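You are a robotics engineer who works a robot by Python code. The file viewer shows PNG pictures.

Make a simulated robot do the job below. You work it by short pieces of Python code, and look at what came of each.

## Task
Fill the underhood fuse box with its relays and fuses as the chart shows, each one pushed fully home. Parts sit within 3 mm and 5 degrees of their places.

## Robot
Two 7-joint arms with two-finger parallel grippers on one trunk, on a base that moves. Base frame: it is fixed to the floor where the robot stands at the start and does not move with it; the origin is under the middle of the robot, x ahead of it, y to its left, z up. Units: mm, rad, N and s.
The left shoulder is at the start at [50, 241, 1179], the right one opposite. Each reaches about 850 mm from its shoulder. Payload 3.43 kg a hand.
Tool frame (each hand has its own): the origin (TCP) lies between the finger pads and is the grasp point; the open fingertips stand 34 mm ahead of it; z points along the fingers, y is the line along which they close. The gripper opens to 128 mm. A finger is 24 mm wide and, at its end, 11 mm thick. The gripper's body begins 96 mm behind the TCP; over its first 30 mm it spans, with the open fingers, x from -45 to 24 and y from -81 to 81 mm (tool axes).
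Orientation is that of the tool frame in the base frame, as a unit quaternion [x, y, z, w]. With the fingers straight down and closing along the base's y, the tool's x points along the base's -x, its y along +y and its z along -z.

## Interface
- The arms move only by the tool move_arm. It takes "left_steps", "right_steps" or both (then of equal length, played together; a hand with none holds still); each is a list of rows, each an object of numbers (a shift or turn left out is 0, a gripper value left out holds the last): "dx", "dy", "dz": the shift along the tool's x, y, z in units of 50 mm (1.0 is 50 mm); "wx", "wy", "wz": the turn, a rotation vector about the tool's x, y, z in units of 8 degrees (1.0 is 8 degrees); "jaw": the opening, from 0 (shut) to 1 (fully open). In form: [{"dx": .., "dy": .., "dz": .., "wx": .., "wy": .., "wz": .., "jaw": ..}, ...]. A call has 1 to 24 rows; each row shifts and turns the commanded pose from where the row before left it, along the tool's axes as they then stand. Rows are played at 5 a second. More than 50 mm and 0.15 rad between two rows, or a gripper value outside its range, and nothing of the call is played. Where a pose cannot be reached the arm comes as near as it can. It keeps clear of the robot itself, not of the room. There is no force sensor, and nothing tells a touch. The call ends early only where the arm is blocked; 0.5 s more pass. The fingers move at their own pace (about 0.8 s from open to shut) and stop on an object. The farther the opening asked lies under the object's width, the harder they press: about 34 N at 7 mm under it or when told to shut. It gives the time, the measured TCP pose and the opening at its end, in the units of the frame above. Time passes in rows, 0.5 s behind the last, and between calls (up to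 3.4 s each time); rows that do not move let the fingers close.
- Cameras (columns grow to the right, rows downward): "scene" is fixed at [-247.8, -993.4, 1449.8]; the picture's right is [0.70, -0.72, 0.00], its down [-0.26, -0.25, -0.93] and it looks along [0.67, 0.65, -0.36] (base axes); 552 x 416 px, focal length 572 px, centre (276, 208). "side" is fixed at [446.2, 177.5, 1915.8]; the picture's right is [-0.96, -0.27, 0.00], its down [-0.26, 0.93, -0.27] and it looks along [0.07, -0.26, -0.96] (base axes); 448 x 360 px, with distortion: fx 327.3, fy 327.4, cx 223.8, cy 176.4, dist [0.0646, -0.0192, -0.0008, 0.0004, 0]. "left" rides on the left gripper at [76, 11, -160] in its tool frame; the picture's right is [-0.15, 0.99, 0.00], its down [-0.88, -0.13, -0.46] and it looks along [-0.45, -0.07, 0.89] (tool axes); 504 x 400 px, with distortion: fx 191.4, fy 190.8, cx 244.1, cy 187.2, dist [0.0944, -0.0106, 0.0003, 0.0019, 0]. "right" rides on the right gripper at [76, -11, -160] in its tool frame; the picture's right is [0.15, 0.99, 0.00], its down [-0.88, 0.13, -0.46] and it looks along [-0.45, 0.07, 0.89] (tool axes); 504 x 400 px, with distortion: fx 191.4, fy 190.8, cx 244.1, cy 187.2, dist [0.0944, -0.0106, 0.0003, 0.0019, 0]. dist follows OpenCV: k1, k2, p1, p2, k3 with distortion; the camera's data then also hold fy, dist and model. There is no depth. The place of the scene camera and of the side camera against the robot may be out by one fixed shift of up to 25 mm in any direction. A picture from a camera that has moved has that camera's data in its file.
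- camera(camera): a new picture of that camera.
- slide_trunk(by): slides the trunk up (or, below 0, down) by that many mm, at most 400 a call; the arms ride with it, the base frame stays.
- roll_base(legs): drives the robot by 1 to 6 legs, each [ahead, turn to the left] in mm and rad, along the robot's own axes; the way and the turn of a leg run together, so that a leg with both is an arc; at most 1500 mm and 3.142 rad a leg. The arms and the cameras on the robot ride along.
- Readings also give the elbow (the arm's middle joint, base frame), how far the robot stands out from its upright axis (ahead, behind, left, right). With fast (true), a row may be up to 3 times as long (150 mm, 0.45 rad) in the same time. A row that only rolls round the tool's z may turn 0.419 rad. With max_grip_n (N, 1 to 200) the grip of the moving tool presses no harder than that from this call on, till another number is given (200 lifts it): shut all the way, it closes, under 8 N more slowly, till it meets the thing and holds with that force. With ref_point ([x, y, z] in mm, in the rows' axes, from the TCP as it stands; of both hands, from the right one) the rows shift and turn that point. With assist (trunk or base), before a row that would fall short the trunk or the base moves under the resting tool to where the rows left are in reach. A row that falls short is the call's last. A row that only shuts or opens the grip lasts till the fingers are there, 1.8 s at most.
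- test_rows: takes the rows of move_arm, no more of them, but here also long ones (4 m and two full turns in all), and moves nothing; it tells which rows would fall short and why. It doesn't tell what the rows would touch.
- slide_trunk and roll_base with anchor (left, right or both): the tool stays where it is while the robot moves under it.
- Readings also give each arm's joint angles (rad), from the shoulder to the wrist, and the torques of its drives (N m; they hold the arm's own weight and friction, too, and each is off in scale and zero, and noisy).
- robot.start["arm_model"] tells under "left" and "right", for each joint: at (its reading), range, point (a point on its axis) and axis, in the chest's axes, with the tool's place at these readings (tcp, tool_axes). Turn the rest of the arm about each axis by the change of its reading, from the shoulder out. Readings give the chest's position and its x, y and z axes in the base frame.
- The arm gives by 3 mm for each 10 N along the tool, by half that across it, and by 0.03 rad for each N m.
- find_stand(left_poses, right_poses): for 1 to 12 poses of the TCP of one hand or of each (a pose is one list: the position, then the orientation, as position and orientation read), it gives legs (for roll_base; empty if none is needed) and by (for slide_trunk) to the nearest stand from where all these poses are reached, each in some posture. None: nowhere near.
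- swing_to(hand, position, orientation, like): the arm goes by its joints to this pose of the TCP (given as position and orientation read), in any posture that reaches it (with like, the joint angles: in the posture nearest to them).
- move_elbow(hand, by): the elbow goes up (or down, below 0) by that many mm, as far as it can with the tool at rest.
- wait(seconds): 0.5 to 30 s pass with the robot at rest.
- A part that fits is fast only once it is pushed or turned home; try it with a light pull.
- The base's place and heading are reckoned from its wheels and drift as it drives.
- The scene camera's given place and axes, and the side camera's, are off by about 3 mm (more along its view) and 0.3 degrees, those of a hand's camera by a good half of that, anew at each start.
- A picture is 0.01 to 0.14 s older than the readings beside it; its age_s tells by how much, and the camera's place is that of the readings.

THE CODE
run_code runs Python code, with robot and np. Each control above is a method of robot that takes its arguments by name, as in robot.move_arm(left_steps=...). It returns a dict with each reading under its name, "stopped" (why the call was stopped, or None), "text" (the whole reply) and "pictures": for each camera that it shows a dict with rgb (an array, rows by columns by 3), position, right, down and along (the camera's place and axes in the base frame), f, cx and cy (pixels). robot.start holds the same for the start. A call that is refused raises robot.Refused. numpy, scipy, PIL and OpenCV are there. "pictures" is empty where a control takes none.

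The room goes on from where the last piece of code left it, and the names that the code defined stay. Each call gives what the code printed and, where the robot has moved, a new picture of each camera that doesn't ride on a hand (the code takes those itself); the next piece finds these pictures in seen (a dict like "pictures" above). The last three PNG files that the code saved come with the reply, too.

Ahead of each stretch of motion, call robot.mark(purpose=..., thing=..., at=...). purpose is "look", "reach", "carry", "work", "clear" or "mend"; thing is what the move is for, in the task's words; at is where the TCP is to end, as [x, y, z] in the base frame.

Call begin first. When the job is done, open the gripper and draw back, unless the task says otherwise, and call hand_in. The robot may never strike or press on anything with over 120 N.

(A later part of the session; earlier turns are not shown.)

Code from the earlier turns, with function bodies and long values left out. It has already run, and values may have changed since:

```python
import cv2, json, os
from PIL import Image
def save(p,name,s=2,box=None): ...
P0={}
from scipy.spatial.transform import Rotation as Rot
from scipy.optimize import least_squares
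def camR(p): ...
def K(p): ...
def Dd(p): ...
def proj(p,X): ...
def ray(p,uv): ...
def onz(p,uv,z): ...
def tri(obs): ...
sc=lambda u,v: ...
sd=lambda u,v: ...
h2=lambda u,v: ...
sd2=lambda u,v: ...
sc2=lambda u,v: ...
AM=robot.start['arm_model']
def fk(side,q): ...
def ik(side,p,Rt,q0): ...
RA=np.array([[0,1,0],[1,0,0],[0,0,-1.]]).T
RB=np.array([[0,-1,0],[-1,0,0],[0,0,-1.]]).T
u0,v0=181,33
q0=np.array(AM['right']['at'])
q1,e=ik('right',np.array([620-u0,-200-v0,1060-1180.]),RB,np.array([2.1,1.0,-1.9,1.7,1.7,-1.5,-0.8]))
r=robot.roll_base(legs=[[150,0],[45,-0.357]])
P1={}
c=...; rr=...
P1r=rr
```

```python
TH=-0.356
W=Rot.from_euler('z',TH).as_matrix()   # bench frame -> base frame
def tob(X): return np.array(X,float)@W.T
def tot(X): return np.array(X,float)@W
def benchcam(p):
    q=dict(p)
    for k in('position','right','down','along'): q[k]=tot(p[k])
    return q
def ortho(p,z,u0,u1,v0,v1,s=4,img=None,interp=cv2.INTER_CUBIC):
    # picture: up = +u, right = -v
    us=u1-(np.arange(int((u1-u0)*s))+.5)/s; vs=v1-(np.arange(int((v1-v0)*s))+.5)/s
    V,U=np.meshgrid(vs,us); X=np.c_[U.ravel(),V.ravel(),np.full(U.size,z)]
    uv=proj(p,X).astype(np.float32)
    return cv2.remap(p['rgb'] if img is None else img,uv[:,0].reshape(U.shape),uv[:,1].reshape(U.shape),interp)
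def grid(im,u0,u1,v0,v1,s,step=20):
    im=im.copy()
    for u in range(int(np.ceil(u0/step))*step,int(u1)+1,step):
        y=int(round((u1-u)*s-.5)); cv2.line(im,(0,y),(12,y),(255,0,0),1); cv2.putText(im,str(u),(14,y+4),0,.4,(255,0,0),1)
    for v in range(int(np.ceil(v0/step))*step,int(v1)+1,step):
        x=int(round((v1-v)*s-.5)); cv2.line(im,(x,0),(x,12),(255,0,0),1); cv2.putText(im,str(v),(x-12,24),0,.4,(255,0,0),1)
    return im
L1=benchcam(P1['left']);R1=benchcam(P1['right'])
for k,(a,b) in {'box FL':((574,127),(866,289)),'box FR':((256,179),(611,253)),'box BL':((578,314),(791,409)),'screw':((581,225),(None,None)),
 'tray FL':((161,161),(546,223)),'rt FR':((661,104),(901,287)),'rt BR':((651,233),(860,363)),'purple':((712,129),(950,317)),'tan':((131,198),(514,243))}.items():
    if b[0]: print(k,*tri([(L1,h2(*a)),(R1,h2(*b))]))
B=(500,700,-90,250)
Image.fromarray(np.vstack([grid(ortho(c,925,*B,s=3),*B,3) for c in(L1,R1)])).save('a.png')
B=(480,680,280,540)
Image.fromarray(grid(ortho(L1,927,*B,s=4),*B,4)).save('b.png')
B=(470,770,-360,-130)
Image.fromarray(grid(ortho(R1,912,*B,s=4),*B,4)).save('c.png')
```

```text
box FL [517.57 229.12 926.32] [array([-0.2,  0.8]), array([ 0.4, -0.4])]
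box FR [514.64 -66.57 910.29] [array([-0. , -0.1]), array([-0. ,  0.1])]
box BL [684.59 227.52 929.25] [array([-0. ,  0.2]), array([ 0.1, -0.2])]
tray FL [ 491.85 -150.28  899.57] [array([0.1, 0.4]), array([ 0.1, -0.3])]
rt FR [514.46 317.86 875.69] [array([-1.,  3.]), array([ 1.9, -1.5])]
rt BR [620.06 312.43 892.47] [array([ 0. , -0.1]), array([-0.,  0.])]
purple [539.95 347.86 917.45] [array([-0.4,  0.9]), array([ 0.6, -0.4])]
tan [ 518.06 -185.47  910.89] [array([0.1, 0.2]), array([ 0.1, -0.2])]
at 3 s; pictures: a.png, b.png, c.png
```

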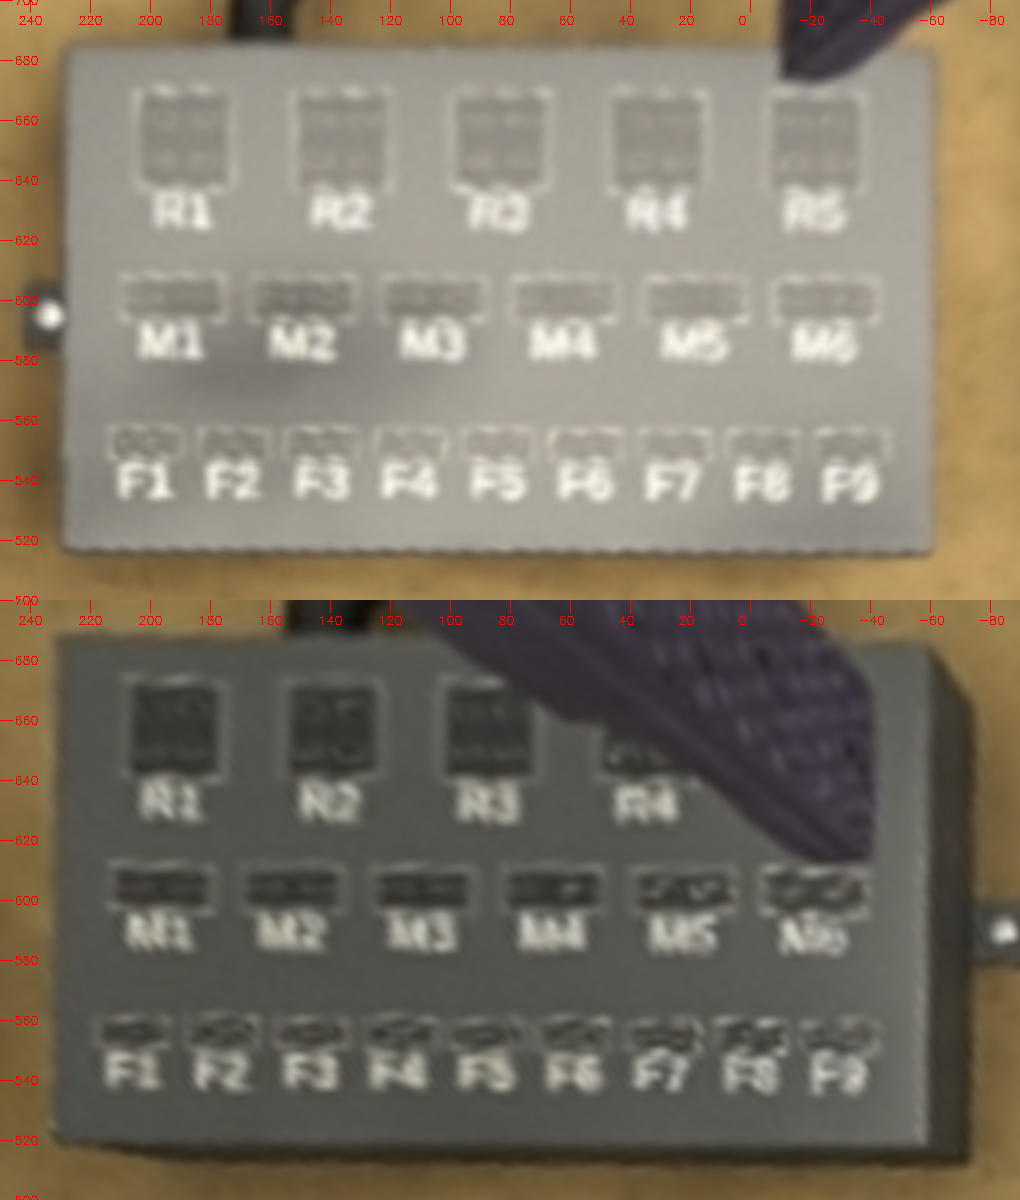

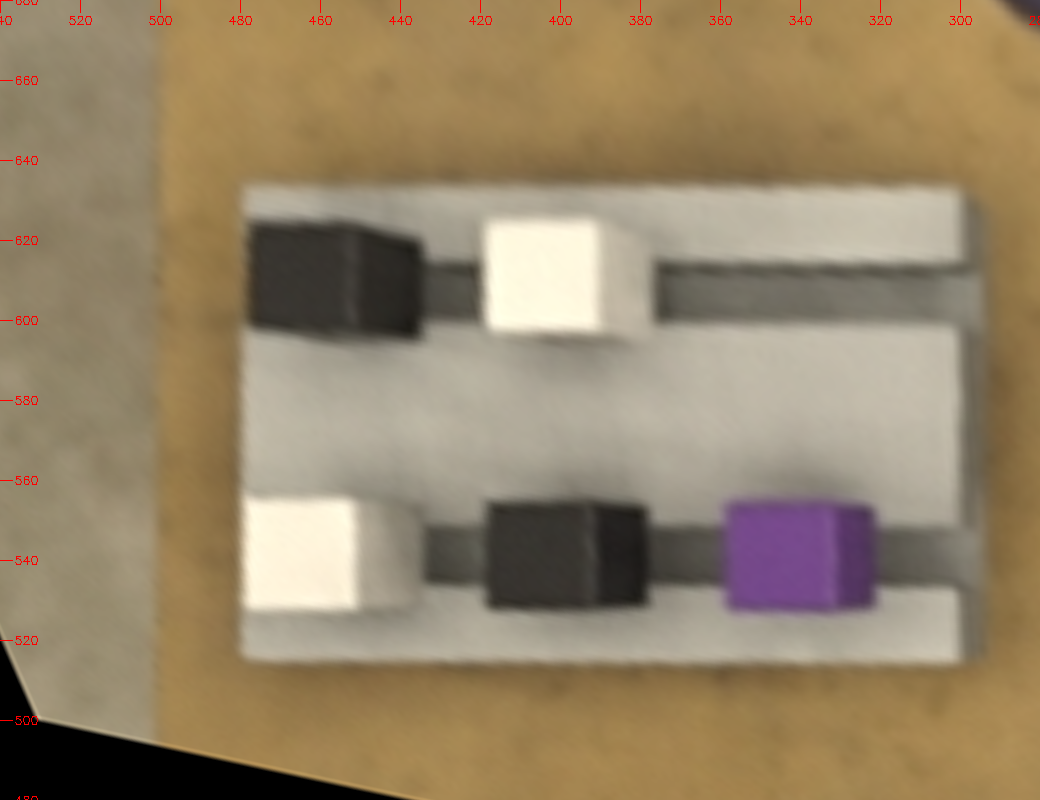

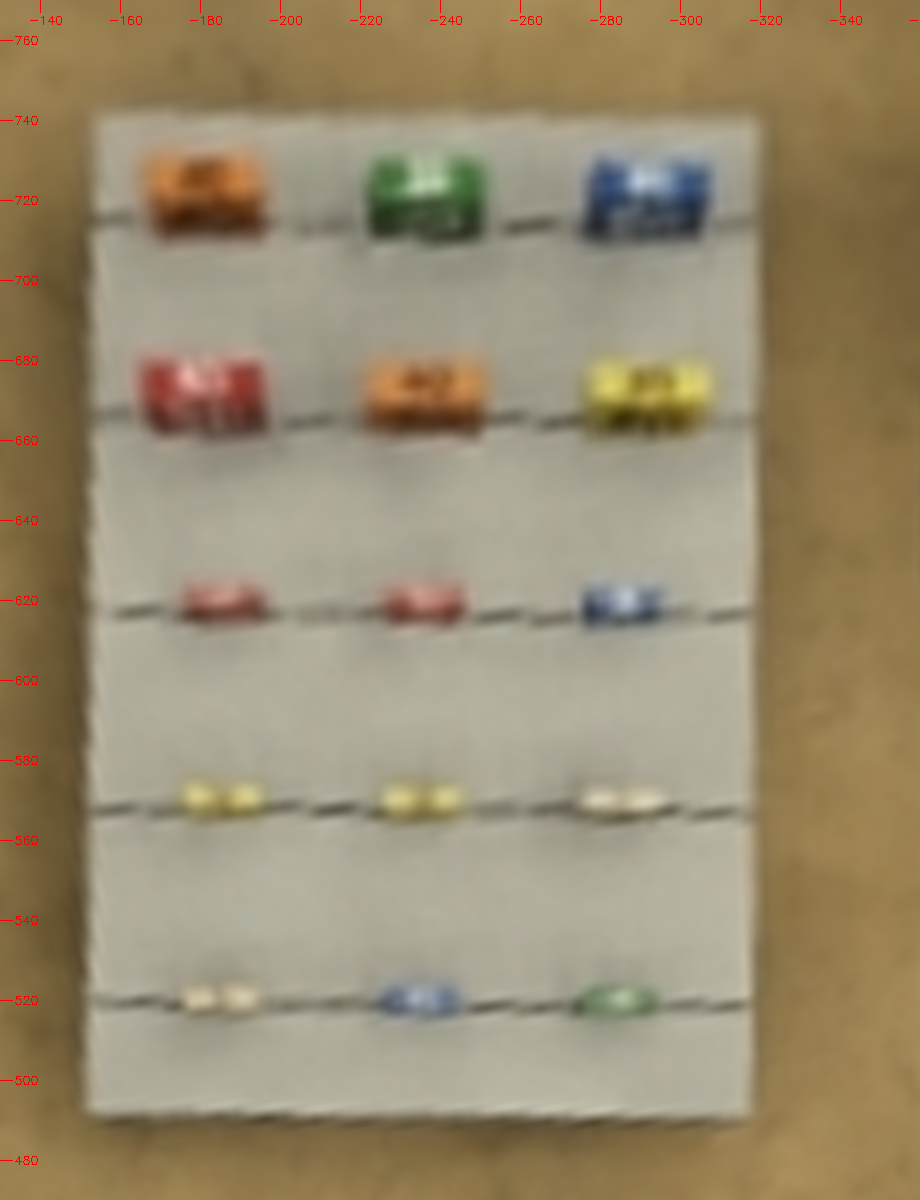

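```python
from scipy.spatial.transform import Slerp
from scipy.interpolate import CubicSpline, PchipInterpolator
def meas(r,side):
    return tot(r[side+'_position']), W.T@Rot.from_quat(r[side+'_orientation']).as_matrix()
cmd={s:meas(P1r,s) for s in('left','right')}
jawc={'left':1.0,'right':1.0}
RD={'left':RA,'right':RB}
LOG=[]; PICS=[]
def mkrows(side,poses,jaws=None):
    p,R=cmd[side]; rows=[]
    for i,(p2,R2) in enumerate(poses):
        d=R.T@(p2-p)/50; w=Rot.from_matrix(R.T@R2).as_rotvec()/np.radians(8)
        row=dict(dx=float(d[0]),dy=float(d[1]),dz=float(d[2]),wx=float(w[0]),wy=float(w[1]),wz=float(w[2]))
        if jaws is not None and jaws[i] is not None: row['jaw']=float(np.clip(jaws[i]/128.,0,1))
        rows.append(row); p,R=p2,R2
    return rows
def show(r,side):
    p,R=meas(r,side)
    print(side,'t',r['clock'],'p',p,'dp',p-cmd[side][0],'rot(mrad)',1000*Rot.from_matrix(R@RD[side].T).as_rotvec(),'w',r[side+'_gripper_width'],'stopped',r['stopped'])
def play(side,poses,jaws=None,quiet=False,**kw):
    rows=mkrows(side,poses,jaws)
    r=robot.move_arm(**{side+'_steps':rows},**kw)
    cmd[side]=(np.array(poses[-1][0],float),poses[-1][1])
    LOG.append((side,cmd[side],r))
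    if not quiet: show(r,side)
    if r['stopped']: print(r['text'])
    return r
def line(side,p2,R2=None,n=None,vmax=42):
    p,R=cmd[side]; p2=np.array(p2,float); R2=R if R2 is None else R2
    w=Rot.from_matrix(R.T@R2).as_rotvec()
    if n is None: n=int(max(1,np.ceil(1.3*np.linalg.norm(p2-p)/vmax),np.ceil(1.3*np.linalg.norm(w)/0.145)))
    t=np.arange(1,n+1)/n; s=0.45*t+0.55*(3*t**2-2*t**3)
    return [(p+(p2-p)*a,R@Rot.from_rotvec(w*a).as_matrix()) for a in s]
def pic(side,tag=''):
    r=robot.camera(camera=side); c=benchcam(r['pictures'][side]); c['tcp'],c['R']=meas(r,side); c['w']=r[side+'_gripper_width']; c['side']=side; c['tag']=tag; c['cmd']=cmd[side]; c['q']=r[side+'_joint angles']; c['tau']=r[side+'_joint torques']
    PICS.append(c); return c
def mark(purpose,thing,p): robot.mark(purpose=purpose,thing=thing,at=[float(x) for x in tob(p)])
tgt=np.array([541,466,1000.])
poses=line('left',tgt,RA)
print(len(poses)); t=robot.test_rows(left_steps=mkrows('left',poses)); print(t['text'])
mark('reach','white relay for R5',[541,466,944])
r=play('left',poses,[56]*len(poses))
print(r['text'])
c=pic('left','hover R5 pick'); save(c,'a.png',2.5)
```

```text
Traceback (most recent call last):
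  File "code9", line 6, in <module>
    cmd={s:meas(P1r,s) for s in('left','right')}
           ~~~~^^^^^^^
  File "code9", line 5, in meas
    return tot(r[side+'_position']), W.T@Rot.from_quat(r[side+'_orientation']).as_matrix()
               ~^^^^^^^^^^^^^^^^^^
KeyError: 'left_position'
at 3 s; pictures: none, as the robot has not moved
```

```python
print(P1r.keys())
LAST=r
cmd={s:meas(LAST,s) for s in('left','right')}
jawc={'left':1.0,'right':1.0}
RD={'left':RA,'right':RB}
LOG=[]; PICS=[]
def mkrows(side,poses,jaws=None):
    p,R=cmd[side]; rows=[]
    for i,(p2,R2) in enumerate(poses):
        d=R.T@(p2-p)/50; w=Rot.from_matrix(R.T@R2).as_rotvec()/np.radians(8)
        row=dict(dx=float(d[0]),dy=float(d[1]),dz=float(d[2]),wx=float(w[0]),wy=float(w[1]),wz=float(w[2]))
        if jaws is not None and jaws[i] is not None: row['jaw']=float(np.clip(jaws[i]/128.,0,1))
        rows.append(row); p,R=p2,R2
    return rows
def show(r,side):
    p,R=meas(r,side)
    print(side,'t',r['clock'],'p',p,'dp',p-cmd[side][0],'rot(mrad)',1000*Rot.from_matrix(R@RD[side].T).as_rotvec(),'w',r[side+'_gripper_width'],'stopped',r['stopped'])
def play(side,poses,jaws=None,quiet=False,**kw):
    global LAST
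    rows=mkrows(side,poses,jaws)
    r=robot.move_arm(**{side+'_steps':rows},**kw); LAST=r
    cmd[side]=(np.array(poses[-1][0],float),poses[-1][1])
    LOG.append((side,cmd[side],r))
    if not quiet: show(r,side)
    if r['stopped']: print(r['text'])
    return r
def line(side,p2,R2=None,n=None,vmax=42):
    p,R=cmd[side]; p2=np.array(p2,float); R2=R if R2 is None else R2
    w=Rot.from_matrix(R.T@R2).as_rotvec()
    if n is None: n=int(max(1,np.ceil(1.3*np.linalg.norm(p2-p)/vmax),np.ceil(1.3*np.linalg.norm(w)/0.145)))
    t=np.arange(1,n+1)/n; s=0.45*t+0.55*(3*t**2-2*t**3)
    return [(p+(p2-p)*a,R@Rot.from_rotvec(w*a).as_matrix()) for a in s]
def pic(side,tag=''):
    c=benchcam(robot.camera(camera=side)['pictures'][side]); r=LAST
    c['tcp'],c['R']=meas(r,side); c['w']=r[side+'_gripper_width']; c['side']=side; c['tag']=tag; c['cmd']=cmd[side]; c['q']=r[side+'_joint angles']; c['tau']=r[side+'_joint torques']
    PICS.append(c); return c
def mark(purpose,thing,p): robot.mark(purpose=purpose,thing=thing,at=[float(x) for x in tob(p)])
for c,s in((L1,'left'),(R1,'right')):
    c['tcp'],c['R']=meas(LAST,s); c['side']=s; c['tag']='start'; c['w']=LAST[s+'_gripper_width']; PICS.append(c)
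tgt=np.array([541,466,1000.])
poses=line('left',tgt,RA)
print(len(poses)); t=robot.test_rows(left_steps=mkrows('left',poses)); print(t['text'])
mark('reach','white relay for R5',[541,466,944])
r=play('left',poses,[56]*len(poses))
print(r['text'], r['pictures'].keys())
c=pic('left','hover R5 pick'); save(c,'a.png',2.5)
```

```text
dict_keys(['stopped', 'text', 'taken', 'pictures'])
15
every row is in reach
left t 6.3 p [ 541.77  467.11 1000.1 ] dp [0.77 1.11 0.1 ] rot(mrad) [-0.5   2.78  2.23] w 55.9 stopped None
clock: 6.3
left_position: [670.6, 249.0, 1000.1]
left_orientation: [0.821, 0.572, -0.001, -0.001]
left_gripper_width: 55.9
left_joint angles: [1.737, 1.484, -1.559, 2.037, 1.669, -1.724, -1.009]
left_joint torques: [6.03, -2.23, 5.14, 0.74, -0.11, -0.25, 0.22]
left_elbow: [474.4, 473.2, 1188.1]
right_position: [420.6, -385.5, 1241.8]
right_orientation: [0.179, 0.984, 0.0, 0.0]
right_gripper_width: 127.8
right_joint angles: [-0.199, 2.374, 0.763, 1.754, 2.445, -1.765, 0.679]
right_joint torques: [7.01, 5.67, 3.86, -4.5, 0.01, -0.08, 0.02]
right_elbow: [139.4, -463.8, 1406.4]
left joints allow a turn about the tool's z of: [1.92, -4.014]
trunk travel left (down, up): [-350.0, 51.0]
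robot x, y, heading: [196.7, -8.2, -0.355]
stands out: [423.0, 280.0, 609.0, 521.0]
chest position: [192.9, -7.6, 1179.4]
chest axes: [[0.9365, -0.3506, -0.0001], [0.3506, 0.9365, 0.0001], [0.0, -0.0001, 1.0]] dict_keys([])
at 6 s; pictures: scene, side, a.png
```

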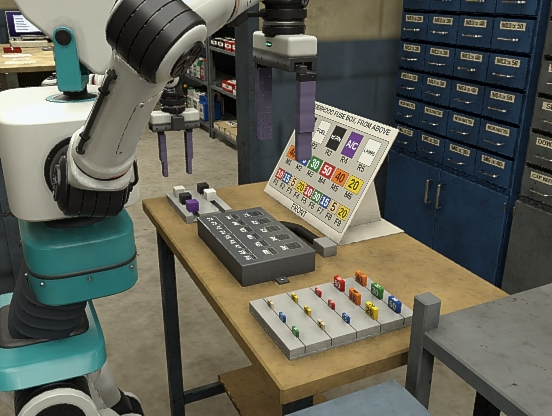

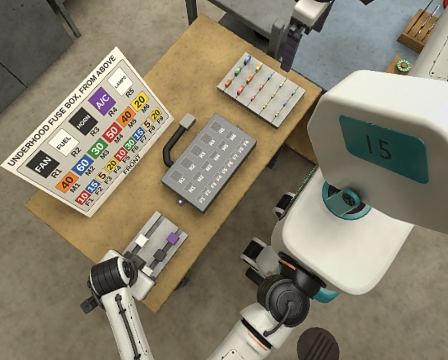

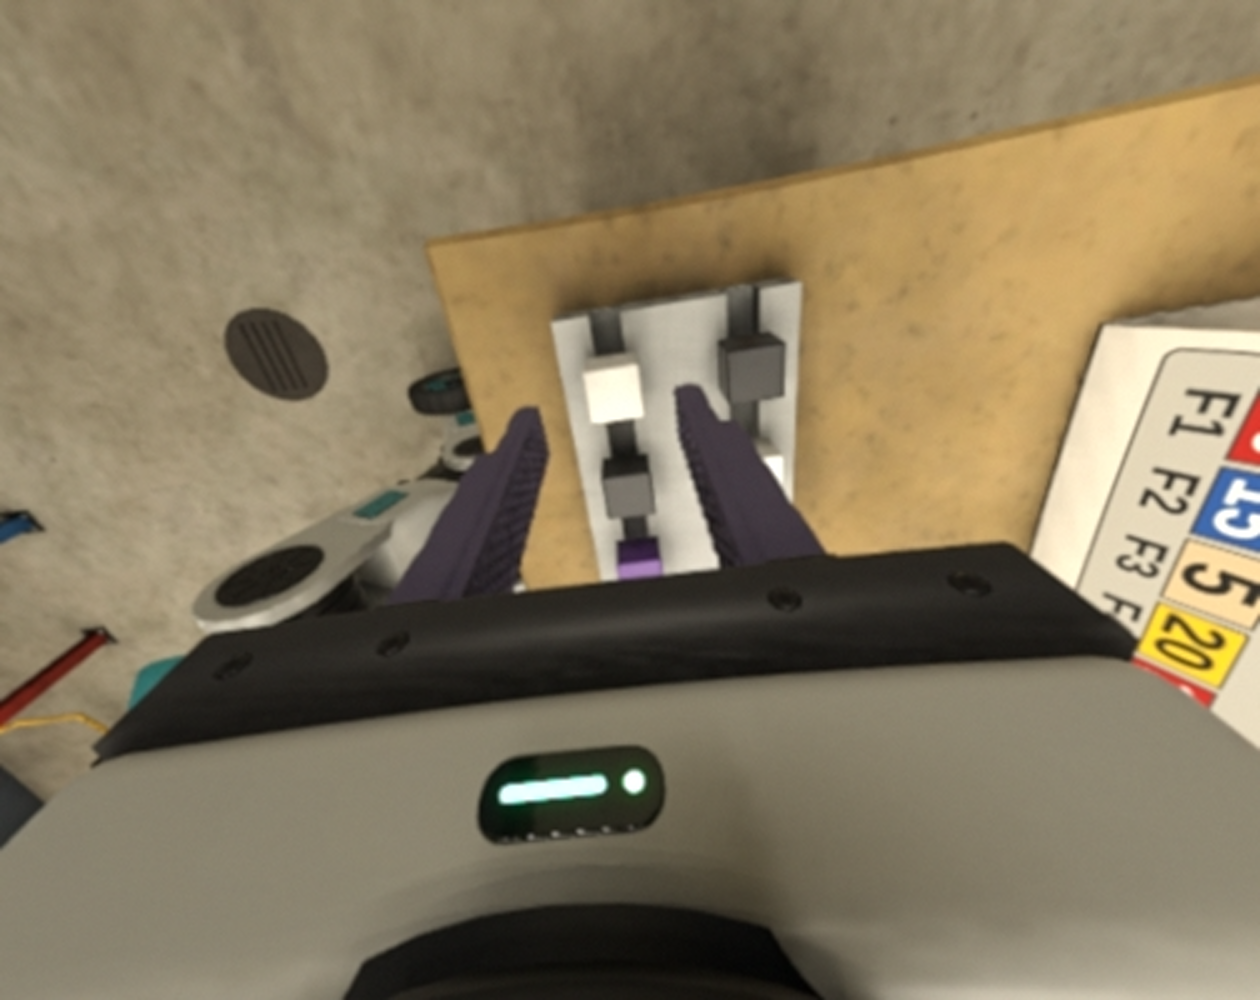

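```python
def mount(c): return c['R'].T@(c['position']-c['tcp']), camR(c)@c['R']
for p in PICS: print(p['side'],*mount(p))
def zoom(c,cx,cy,hw,hh,s,segs=(),pts=(),gam=1.0):
    x0,y0=int(cx-hw),int(cy-hh)
    M=np.array([[1/s,0,x0+.5/s-.5],[0,1/s,y0+.5/s-.5]])
    im=cv2.warpAffine(c['rgb'],M,(int(2*hw*s),int(2*hh*s)),flags=cv2.INTER_CUBIC|cv2.WARP_INVERSE_MAP)
    if gam!=1: im=(255*(im/255.)**gam).astype(np.uint8)
    f=lambda uv:((uv-[x0,y0]+.5)*s-.5)
    for sg in segs:
        a,b=np.array(sg[0],float),np.array(sg[1],float); col=sg[2] if len(sg)>2 else (255,0,0)
        uv=f(proj(c,a+(b-a)*np.linspace(0,1,10)[:,None]))
        cv2.polylines(im,[np.round(uv*16).astype(np.int32)],False,col,1,cv2.LINE_AA,4)
    for p in pts:
        q=f(np.array(p)); cv2.circle(im,tuple(np.round(q*16).astype(int)),24,(0,255,255),-1,cv2.LINE_AA,4)
    return im
def boxsegs(cen,size,col=(255,0,0),R=np.eye(3)):
    cen=np.array(cen,float);h=np.array(size)/2; out=[]
    for ax in range(3):
        o=[i for i in range(3) if i!=ax]
        for s1 in(-1,1):
            for s2 in(-1,1):
                a=np.zeros(3);a[o[0]]=s1*h[o[0]];a[o[1]]=s2*h[o[1]];b=a.copy();a[ax]=-h[ax];b[ax]=h[ax]
                out.append((cen+R@a,cen+R@b,col))
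    return out
def fingsegs(c,w=None):
    w=c['w'] if w is None else w; out=[]
    for s in(-1,1): out+=boxsegs(c['tcp']+c['R']@np.array([0,s*(w/2+5.5),14]),(24,11,40),(0,255,0),c['R'])
    return out
segs=fingsegs(c)+boxsegs((541,466,912),(28,28,26))+boxsegs((541,405,912),(28,28,26))+boxsegs((611,465,912),(28,28,26))
Image.fromarray(zoom(c,255,175,75,65,8,segs,gam=.7)).save('a.png')
Image.fromarray(zoom(c,255,175,75,65,8,gam=.7)).save('b.png')
```

```text
left [  76.12   12.06 -159.1 ] [[-0.15  0.99 -0.  ]
 [-0.88 -0.13 -0.45]
 [-0.45 -0.07  0.89]]
right [  75.99  -12.14 -159.5 ] [[ 0.15  0.99 -0.  ]
 [-0.88  0.13 -0.46]
 [-0.45  0.07  0.89]]
left [  75.24   12.14 -160.27] [[-0.15  0.99 -0.  ]
 [-0.88 -0.13 -0.46]
 [-0.45 -0.07  0.89]]
at 6 s; pictures: a.png, b.png
```

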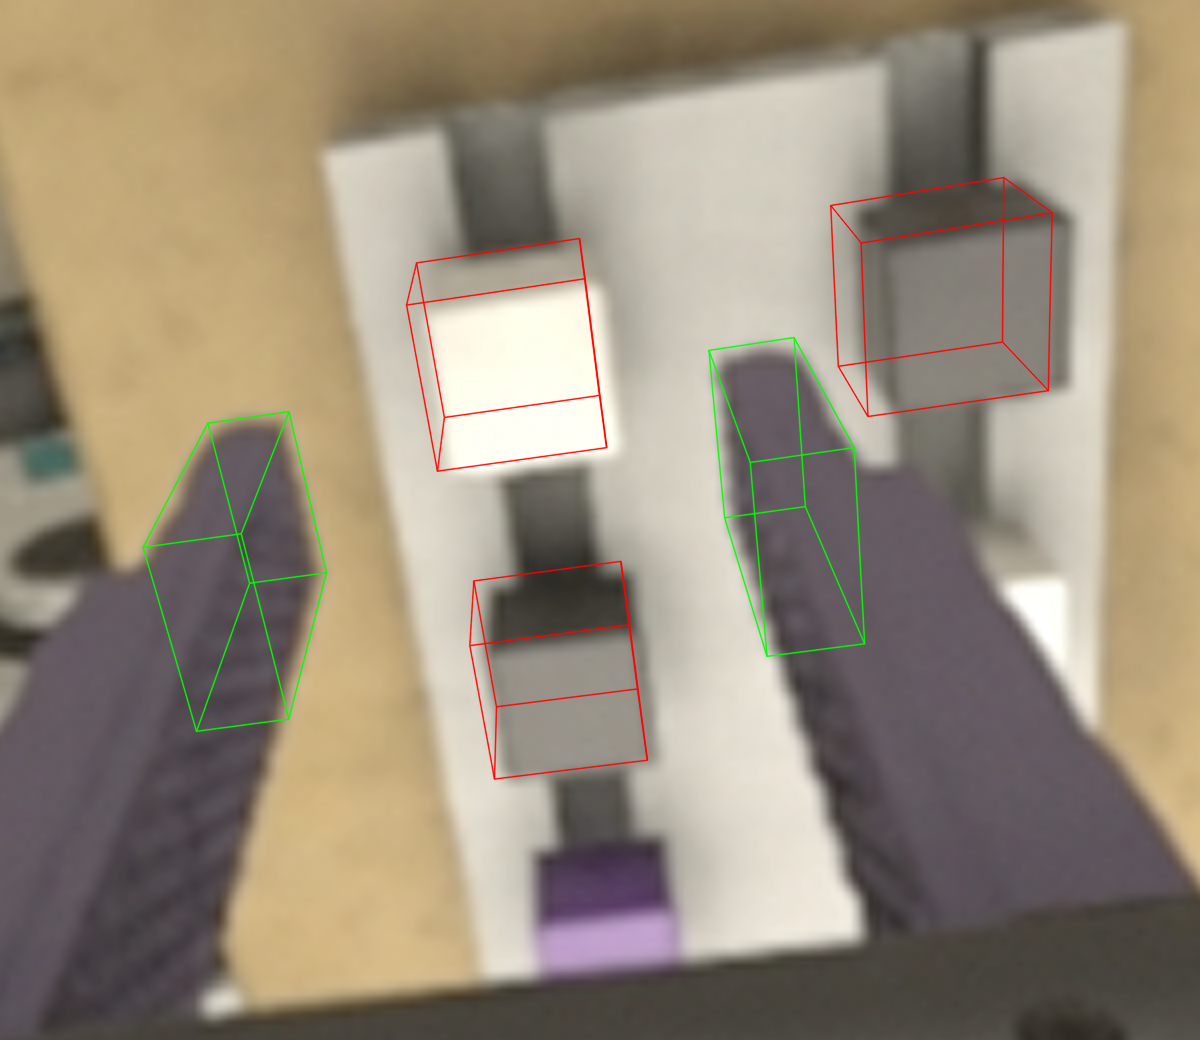

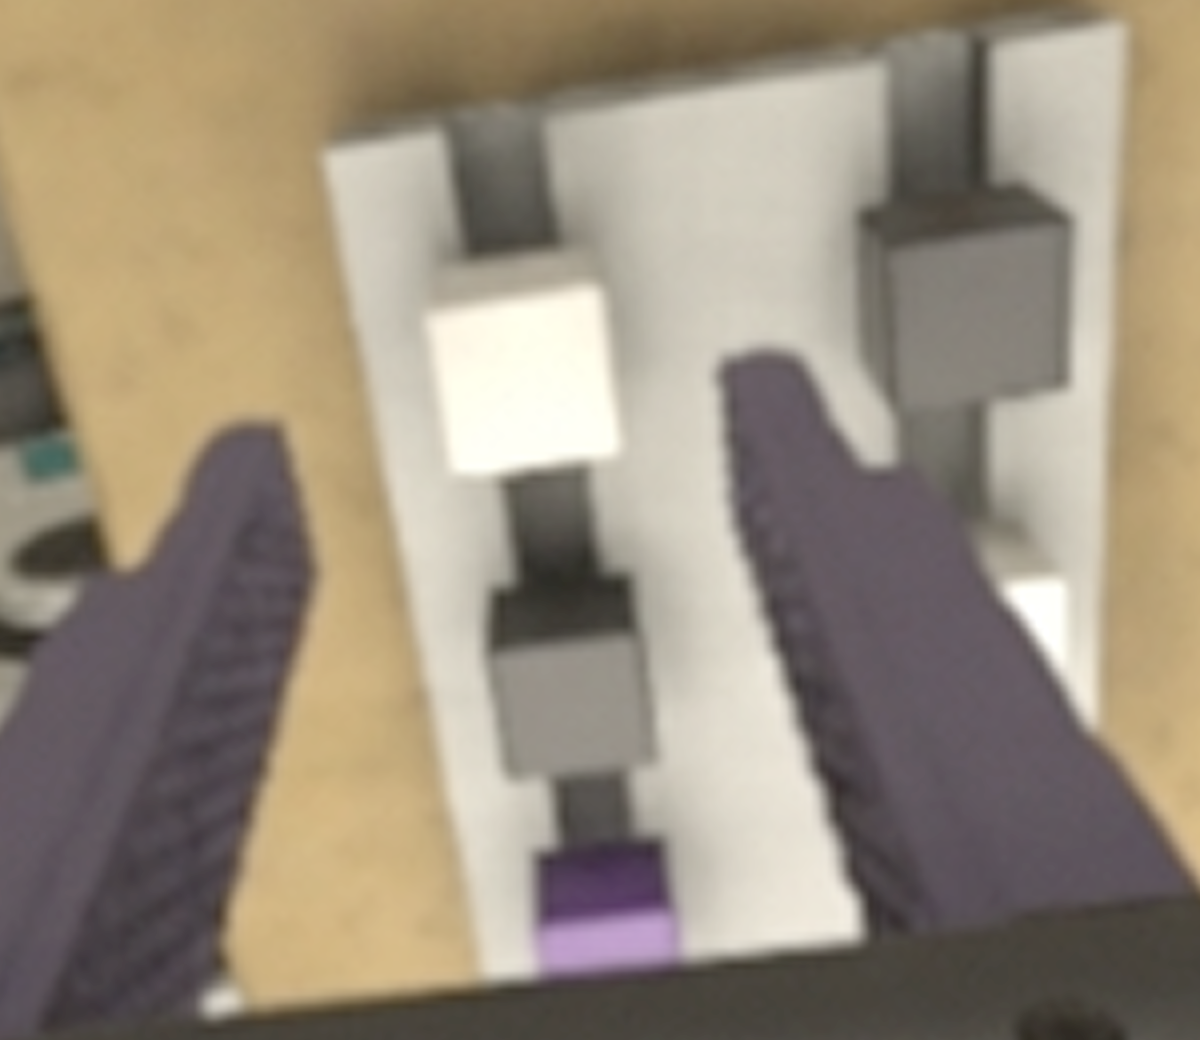

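```python
print(c['position'],np.round(c['along'],4).tolist())
for i in range(3):
    d=benchcam(robot.camera(camera='left')['pictures']['left']); print(d['position'],np.round(d['along'],4).tolist(),d['age_s'],np.abs(d['rgb'].astype(int)-c['rgb']).mean())
t=robot.test_rows(left_steps=[{'dz':0.1}]); print(t.keys())
```

```text
[ 554.19  542.46 1160.3 ] [-0.0694, -0.4532, -0.8887]
[ 554.19  542.46 1160.3 ] [-0.0694, -0.4532, -0.8887] 0.04 2.7565906084656087
[ 554.19  542.46 1160.3 ] [-0.0694, -0.4532, -0.8887] 0.04 1.9543816137566137
[ 554.19  542.46 1160.3 ] [-0.0694, -0.4532, -0.8887] 0.04 1.2708829365079366
dict_keys(['stopped', 'text', 'every row is in reach', 'pictures'])
at 6 s; pictures: scene, side
```

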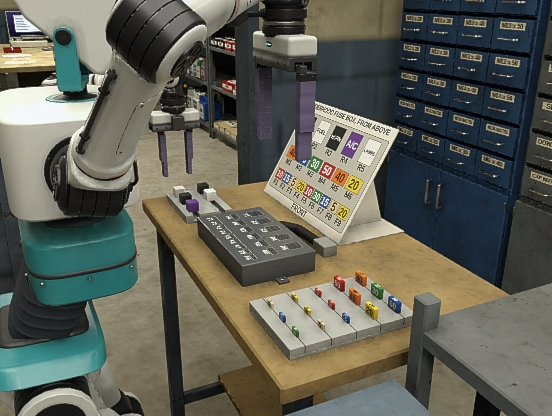

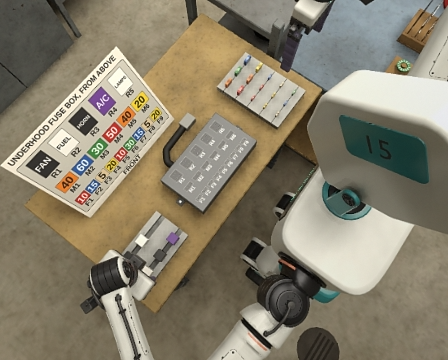

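```python
from scipy.ndimage import map_coordinates, gaussian_filter1d
import copy, time
def avgpic(side,n=4):
    ps=[robot.camera(camera=side)['pictures'][side] for i in range(n+2)][2:]
    a=np.mean([p['rgb'].astype(np.float32) for p in ps],0)
    c=benchcam(ps[-1]); c['f32']=a; c['rgb']=np.clip(a+.5,0,255).astype(np.uint8); return c
def pic(side,tag='',n=4):
    c=avgpic(side,n); r=LAST
    c['tcp'],c['R']=meas(r,side); c['w']=r[side+'_gripper_width']; c['side']=side; c['tag']=tag; c['cmd']=cmd[side]; c['q']=r[side+'_joint angles']; c['tau']=r[side+'_joint torques']
    c['id']=len(PICS); c['state']=copy.deepcopy(STATE); PICS.append(c); return c
# nominal mounts (camera axes in tool frame)
def nomR(sg):
    t=np.array([76,11*sg,-160.]); al=np.array([-76,-11*sg,150.]); al/=np.linalg.norm(al)
    ri=np.array([-11*sg,76,0.]); ri/=np.linalg.norm(ri); return np.array([ri,np.cross(al,ri),al])
print(np.round(nomR(1),4)); 
for k,p in P0.items():
    if k in('left','right'):
        R=Rot.from_quat(robot.start[k+'_orientation']).as_matrix(); print(k,np.round(camR(p)@R,4).tolist(),R.T@(p['position']-robot.start[k+'_position']))
for p in PICS: print(p['side'],np.round(mount(p)[1],4).tolist())
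```

```text
[[-0.14  0.99  0.  ]
 [-0.88 -0.13 -0.46]
 [-0.45 -0.07  0.89]]
left [[-0.1485, 0.9889, 0.0004], [-0.8801, -0.1319, -0.4561], [-0.451, -0.0681, 0.8899]] [  76.06   10.88 -160.72]
right [[0.1468, 0.9892, 0.0007], [-0.8813, 0.1311, -0.4541], [-0.4492, 0.066, 0.891]] [  74.66  -11.15 -160.85]
left [[-0.148, 0.989, -0.0003], [-0.8816, -0.132, -0.4532], [-0.4482, -0.0668, 0.8914]]
right [[0.1462, 0.9892, -0.0015], [-0.8805, 0.1295, -0.456], [-0.4509, 0.068, 0.89]]
left [[-0.1495, 0.9888, -0.0005], [-0.8791, -0.1331, -0.4577], [-0.4526, -0.068, 0.8891]]
at 6 s; pictures: none, as the robot has not moved
```

```python
def orth(M): u,s,vt=np.linalg.svd(M); return u@vt
MT={'left':np.array([76,11,-160.]),'right':np.array([76,-11,-160.])}
def mkMR(sg):
    al=np.array([-0.4505,-0.0673*sg,0.8902]); al/=np.linalg.norm(al); ri=np.array([-0.0673*sg,0.4505,0]); ri/=np.linalg.norm(ri); return np.array([ri,np.cross(al,ri),al])
MR={'left':mkMR(1),'right':mkMR(-1)}
def toolpose(c):
    # tool pose that the camera reading implies
    R=camR(c).T@MR[c['side']]; return c['position']-R@MT[c['side']],R
def Rz(a): return np.array([[np.cos(a),-np.sin(a),0],[np.sin(a),np.cos(a),0],[0,0,1.]])
PAR={}; PRI={}
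def setp(k,v,s): PAR[k]=float(v); PRI[k]=(float(v),float(s))
for s in('left','right'):
    for a in 'xyz': setp(f'{s}.t{a}',0,1.5); setp(f'{s}.r{a}',0,3)
    setp(f'{s}.bias',0,.5); setp(f'{s}.fy',0,.7); setp(f'{s}.fx',0,.7)
for k,v,s in [('box.u',601,5),('box.v',84,5),('box.a',0,30),('box.z',925,5),('box.su',168,5),('box.sv',288,5),('tab.z',875,5),
   ('rt.u',577,5),('rt.v',403,5),('rt.a',0,30),('rt.z',899,5),('rt.su',124,5),('rt.sv',190,5),('rt.g',35,2),('rt.gw',15,2),
   ('rel.s',28,1),('rel.h',25,2)]: setp(k,v,s)
REL={'R5':(543,465),'R3':(543,405),'R4':(543,345),'R1':(613,465),'R2':(613,405)}
for k,(u,v) in REL.items(): setp(k+'.u',u,3); setp(k+'.v',v,3); setp(k+'.a',0,30)
STATE={k:'tray' for k in REL}
def truepose(c,P):
    t,R=toolpose(c); i=c['id']
    d=np.array([P.get(f'p{i}.t{a}',0) for a in 'xyz']); w=np.array([P.get(f'p{i}.r{a}',0) for a in 'xyz'])/1000
    return t+d,Rot.from_rotvec(w).as_matrix()@R
def truecam(c,P=None):
    P=PAR if P is None else P
    s=c['side']; t,R=truepose(c,P)
    dt=np.array([P[f'{s}.t{a}'] for a in 'xyz']); dr=np.array([P[f'{s}.r{a}'] for a in 'xyz'])/1000
    M=MR[s]@Rot.from_rotvec(dr).as_matrix().T@R.T
    q=dict(c); q['position']=t+R@(MT[s]+dt); q['right'],q['down'],q['along']=M; q['tcp']=t; q['R']=R; return q
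def solids(c,P):
    # name -> (centre, R, size)
    S={}
    S['box']=(np.array([P['box.u'],P['box.v'],(P['box.z']+P['tab.z'])/2]),Rz(P['box.a']/1000),np.array([P['box.su'],P['box.sv'],P['box.z']-P['tab.z']]))
    Rt=Rz(P['rt.a']/1000); ct=np.array([P['rt.u'],P['rt.v'],P['rt.z']-7.5])
    e=[-P['rt.su']/2,-P['rt.g']-P['rt.gw']/2,-P['rt.g']+P['rt.gw']/2,P['rt.g']-P['rt.gw']/2,P['rt.g']+P['rt.gw']/2,P['rt.su']/2]
    for i in range(3): S[f'rt{i}']=(ct+Rt@[(e[2*i]+e[2*i+1])/2,0,0],Rt,np.array([e[2*i+1]-e[2*i],P['rt.sv'],15]))
    for k in REL:
        if c['state'][k]=='tray': S[k]=(np.array([P[k+'.u'],P[k+'.v'],P['rt.z']+P['rel.h']/2]),Rz(P[k+'.a']/1000),np.array([P['rel.s'],P['rel.s'],P['rel.h']]))
    return S
def handsolids(c,m=1.5):
    t,R,w=c['tcp'],c['R'],c['w']; S={}
    for s in(-1,1):
        S[f'fa{s}']=(t+R@[0,s*(w/2+5.5),-30],R,np.array([24+2*m,11+2*m,128+2*m]))
        S[f'fb{s}']=(t+R@[0,s*(w/2+9),-53],R,np.array([24+2*m,18+2*m,94+2*m]))
    S['body']=(t+R@[-10,0,-113],R,np.array([69+2*m,175,36+2*m]))
    return S
def occl(o,X,S,shr=0.4):
    out=np.zeros(len(X),bool)
    for k,(cen,R,sz) in S.items():
        a=R.T@(o-cen); d=(X-o)@R; h=np.maximum(sz/2-shr,0.05)
        with np.errstate(divide='ignore',invalid='ignore'):
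            t1=(-h-a)/d; t2=(h-a)/d
        tn=np.minimum(t1,t2).max(1); tf=np.maximum(t1,t2).min(1)
        out|=(tn<tf)&(tn<1)&(tf>0)
    return out
EDG=[]
for ax in range(3):
    o=[i for i in range(3) if i!=ax]
    for s1 in(-1,1):
        for s2 in(-1,1):
            a=np.zeros(3);a[o[0]]=s1;a[o[1]]=s2;EDG.append((ax,a))
def lin(c):
    if 'lin' not in c: c['lin']=np.asarray(c.get('f32',c['rgb']),np.float32)
    return c['lin']
def useedge(k,ax,a):
    if k=='box' or k.startswith('rt') or k.startswith('ft'): return a[2]==1
    return a[2]!=-1 or True
def samples(c,P,rng=2.5,only=None,minc=6):
    q=truecam(c,P); S=solids(c,P); HS=handsolids(q); o=q['position']; allp=[]
    for k,(cen,R,sz) in S.items():
        for ei,(ax,a) in enumerate(EDG):
            # edge must border a face that is turned to the camera
            lo=R.T@(o-cen)
            if not any(a[j]*lo[j]>sz[j]/2 for j in range(3) if j!=ax): continue
            e=np.zeros(3);e[ax]=1
            A=cen+R@((a-e)*sz/2);Bp=cen+R@((a+e)*sz/2)
            if min((A-o)@q['along'],(Bp-o)@q['along'])<40: continue
            L=np.linalg.norm(np.diff(proj(q,[A,Bp]),axis=0)); n=int(L/1.2)
            if n<2 or L>900: continue
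            ts=(np.arange(n)+.5)/n*2-1; loc=a+ts[:,None]*e; X=cen+(loc*sz/2)@R.T
            uv=proj(q,X); tg=proj(q,X+R@e*.1)-uv; tg/=np.linalg.norm(tg,axis=1,keepdims=True)
            ok=~occl(o,X,S)&~occl(o,X,HS,0)&(uv[:,0]>6)&(uv[:,0]<497)&(uv[:,1]>6)&(uv[:,1]<300)
            for i in np.where(ok)[0]: allp.append((k,ei,loc[i],uv[i],tg[i],useedge(k,ax,a) and (1-abs(ts[i]))*L/2>1.8))
    if not allp: return None
    UV=np.array([x[3] for x in allp]); ids=np.array([hash((x[0],x[1])) for x in allp]); from scipy.spatial import cKDTree
    T=cKDTree(UV); keep=[]
    for i,x in enumerate(allp):
        if not x[5] or (only and not only(x[0])): continue
        if (ids[T.query_ball_point(UV[i],2.4)]!=ids[i]).any(): continue
        keep.append(x)
    if not keep: return None
    uv=np.array([x[3] for x in keep]); tg=np.array([x[4] for x in keep]); nr=np.c_[-tg[:,1],tg[:,0]]
    off,con,bi,ok=findedge(c,uv,tg,nr,rng,minc)
    return dict(c=c,k=np.array([x[0] for x in keep])[ok],loc=np.array([x[2] for x in keep])[ok],uv=(uv+nr*off[:,None])[ok],nr=nr[ok],con=con[ok],bi=bi[ok])
def findedge(c,uv,tg,nr,rng,minc):
    im=lin(c); ss=np.arange(-rng-2,rng+2.01,.25); prof=0
    for dt in(-.7,0,.7):
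        pp=uv[:,None]+nr[:,None]*ss[None,:,None]+tg[:,None]*dt
        prof=prof+cv2.remap(im,pp[...,0].astype(np.float32),pp[...,1].astype(np.float32),cv2.INTER_CUBIC)/3
    g=np.linalg.norm(gaussian_filter1d(prof,2,axis=1,order=1),axis=2)*4
    gi=g[:,8:-8]; j=gi.argmax(1); ok=(j>0)&(j<gi.shape[1]-1); j=j+8; I=np.arange(len(j))
    a,b,d=g[I,j-1],g[I,j],g[I,j+1]; off=ss[j]+.25*.5*(a-d)/np.minimum(a-2*b+d,-1e-6)
    i1=prof[I,j-7].mean(1); i2=prof[I,j+7].mean(1)
    return off,b,(i1-i2)/(i1+i2+1),ok&(b>minc)
def edgeres(sm,P):
    c=sm['c']; q=truecam(c,P); S=solids(c,P); X=np.zeros((len(sm['k']),3))
    for k in set(sm['k']):
        m=sm['k']==k; cen,R,sz=S[k]; X[m]=cen+(sm['loc'][m]*sz/2)@R.T
    return ((proj(q,X)-sm['uv'])*sm['nr']).sum(1)+P[c['side']+'.bias']*sm['bi']
def solve(fun,free,iters=4):
    # Gauss-Newton; fun(P) gives weighted residuals (unit sigma), Cauchy-robust
    for it in range(iters):
        r0=fun(PAR); J=np.zeros((len(r0),len(free)))
        for j,k in enumerate(free):
            P=dict(PAR); P[k]+=.02; J[:,j]=(fun(P)-r0)/.02
        w=1/(1+(r0/.5)**2); pm=np.array([PRI[k][0]-PAR[k] for k in free]); ps=np.array([PRI[k][1] for k in free])
        H=J.T@(J*w[:,None])+np.diag(1/ps**2); dx=np.linalg.solve(H,-J.T@(w*r0)+pm/ps**2)
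        for k,d in zip(free,dx): PAR[k]+=d
    return dict(zip(free,np.sqrt(np.diag(np.linalg.inv(H)))))
def addpose(c,st=.4,sr=1.5):
    ks=[]
    for a in 'xyz':
        for k,s in((f"p{c['id']}.t{a}",st),(f"p{c['id']}.r{a}",sr)):
            if k not in PAR: setp(k,0,s)
            ks.append(k)
    return ks
def overlay(c,cx,cy,hw,hh,s,sm=None,gam=.8,fing=False):
    q=truecam(c); segs=[]
    for k,(cen,R,sz) in solids(c,PAR).items():
        for a,b,col in boxsegs(cen,sz,(255,0,0),R):
            if ((a-q['position'])@q['along']>40) and not occl(q['position'],np.array([(a+b)/2]),{k:(cen,R,sz)})[0]: segs.append((a,b,col))
    if fing: segs+=fingsegs(q)
    return zoom(q,cx,cy,hw,hh,s,segs,sm['uv'] if sm else (),gam)
for i,p in enumerate(PICS): p['id']=i; p['state']=dict(STATE)
a=avgpic('left'); PICS[2]['f32']=a['f32']; PICS[2]['rgb']=a['rgb']; c=PICS[2]
a=avgpic('right'); print(a['position']-PICS[1]['position'])
use=[PICS[0],PICS[1],PICS[2]]
t0=time.time()
for rng in(4,2.5,1.5):
    SM=[samples(p,PAR,rng) for p in use]
    free=[k for k in PAR if k[0]!='p' and not k.endswith(('.fx','.fy')) and k!='tab.z']+sum([addpose(p) for p in use],[])
    sd_=solve(lambda P:np.concatenate([edgeres(s,P) for s in SM]),free,3)
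    print([ (len(s['k']),round(float(np.median(np.abs(edgeres(s,PAR)))),3)) for s in SM],time.time()-t0)
print({k:(round(PAR[k],2),round(sd_[k],2)) for k in free})
Image.fromarray(overlay(c,255,175,75,65,8,SM[2],fing=True)).save('a.png')
Image.fromarray(overlay(PICS[0],290,100,170,80,4,SM[0])).save('b.png')
```

```text
[0. 0. 0.]
[(839, 0.107), (350, 0.142), (326, 0.179)] 0.7044298648834229
[(864, 0.106), (350, 0.109), (314, 0.119)] 1.3985137939453125
[(860, 0.105), (363, 0.111), (315, 0.113)] 2.1099817752838135
{'left.tx': (np.float64(-0.11), np.float64(0.94)), 'left.rx': (np.float64(1.36), np.float64(1.91)), 'left.ty': (np.float64(-0.6), np.float64(0.95)), 'left.ry': (np.float64(-1.06), np.float64(2.24)), 'left.tz': (np.float64(-0.93), np.float64(1.22)), 'left.rz': (np.float64(1.19), np.float64(1.99)), 'left.bias': (np.float64(0.01), np.float64(0.16)), 'right.tx': (np.float64(-0.25), np.float64(1.22)), 'right.rx': (np.float64(0.08), np.float64(2.11)), 'right.ty': (np.float64(1.18), np.float64(1.31)), 'right.ry': (np.float64(1.09), np.float64(2.34)), 'right.tz': (np.float64(1.71), np.float64(1.3)), 'right.rz': (np.float64(-0.48), np.float64(2.03)), 'right.bias': (np.float64(0.21), np.float64(0.24)), 'box.u': (np.float64(600.36), np.float64(0.81)), 'box.v': (np.float64(83.12), np.float64(0.75)), 'box.a': (np.float64(-4.77), np.float64(2.25)), 'box.z': (np.float64(929.73), np.float64(1.58)), 'box.su': (np.float64(166.1), np.float64(0.53)), 'box.sv': (np.float64(286.62), np.float64(0.82)), 'rt.u': (np.float64(577.11), np.float64(0.65)), 'rt.v': (np.float64(403.37), np.float64(0.71)), 'rt.a': (np.float64(-5.4), np.float64(2.46)), 'rt.z': (np.float64(902.84), np.float64(1.58)), 'rt.su': (np.float64(126.48), np.float64(0.43)), 'rt.sv': (np.float64(190.64), np.float64(0.73)),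 'rt.g': (np.float64(35.07), np.float64(0.23)), 'rt.gw': (np.float64(16.18), np.float64(0.47)), 'rel.s': (np.float64(27.67), np.float64(0.2)), 'rel.h': (np.float64(24.27), np.float64(0.58)), 'R5.u': (np.float64(542.55), np.float64(0.74)), 'R5.v': (np.float64(464.7), np.float64(0.68)), 'R5.a': (np.float64(7.68), np.float64(17.87)), 'R3.u': (np.float64(542.16), np.float64(0.72)), 'R3.v': (np.float64(404.04), np.float64(0.63)), 'R3.a': (np.float64(5.97), np.float64(18.99)), 'R4.u': (np.float64(542.01), np.float64(0.72)), 'R4.v': (np.float64(343.92), np.float64(0.62)), 'R4.a': (np.float64(1.92), np.float64(22.99)), 'R1.u': (np.float64(612.81), np.float64(0.65)), 'R1.v': (np.float64(463.78), np.float64(0.66)), 'R1.a': (np.float64(-4.83), np.float64(20.43)), 'R2.u': (np.float64(612.13), np.float64(0.79)), 'R2.v': (np.float64(403.74), np.float64(0.71)), 'R2.a': (np.float64(-4.08), np.float64(26.9)), 'p0.tx': (np.float64(0.05), np.float64(0.39)), 'p0.rx': (np.float64(0.07), np.float64(1.38)), 'p0.ty': (np.float64(-0.04), np.float64(0.39)), 'p0.ry': (np.float64(-0.36), np.float64(1.44)), 'p0.tz': (np.float64(0.49), np.float64(0.37)), 'p0.rz': (np.float64(-0.47), np.float64(1.29)), 'p1.tx': (np.float64(0.02), np.float64(0.4)), 'p1.rx': (np.float64(-0.19), np.float64(1.42)), 'p1.ty': (np.float64(0.08), np.float64(0.4)), 'p1.ry': (np.float64(0.18), np.float64(1.45)), 'p1.tz': (np.float64(-0.12), np.float64(0.4)), 'p1.rz': (np.float64(0.03), np.float64(1.4)), 'p2.tx': (np.float64(-0.01), np.float64(0.39)), 'p2.rx': (np.float64(0.18), np.float64(1.48)), 'p2.ty': (np.float64(0.04), np.float64(0.39)), 'p2.ry': (np.float64(0.31), np.float64(1.47)), 'p2.tz': (np.float64(-0.43), np.float64(0.37)), 'p2.rz': (np.float64(0.22), np.float64(1.37))}
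at 6 s; pictures: a.png, b.png
```

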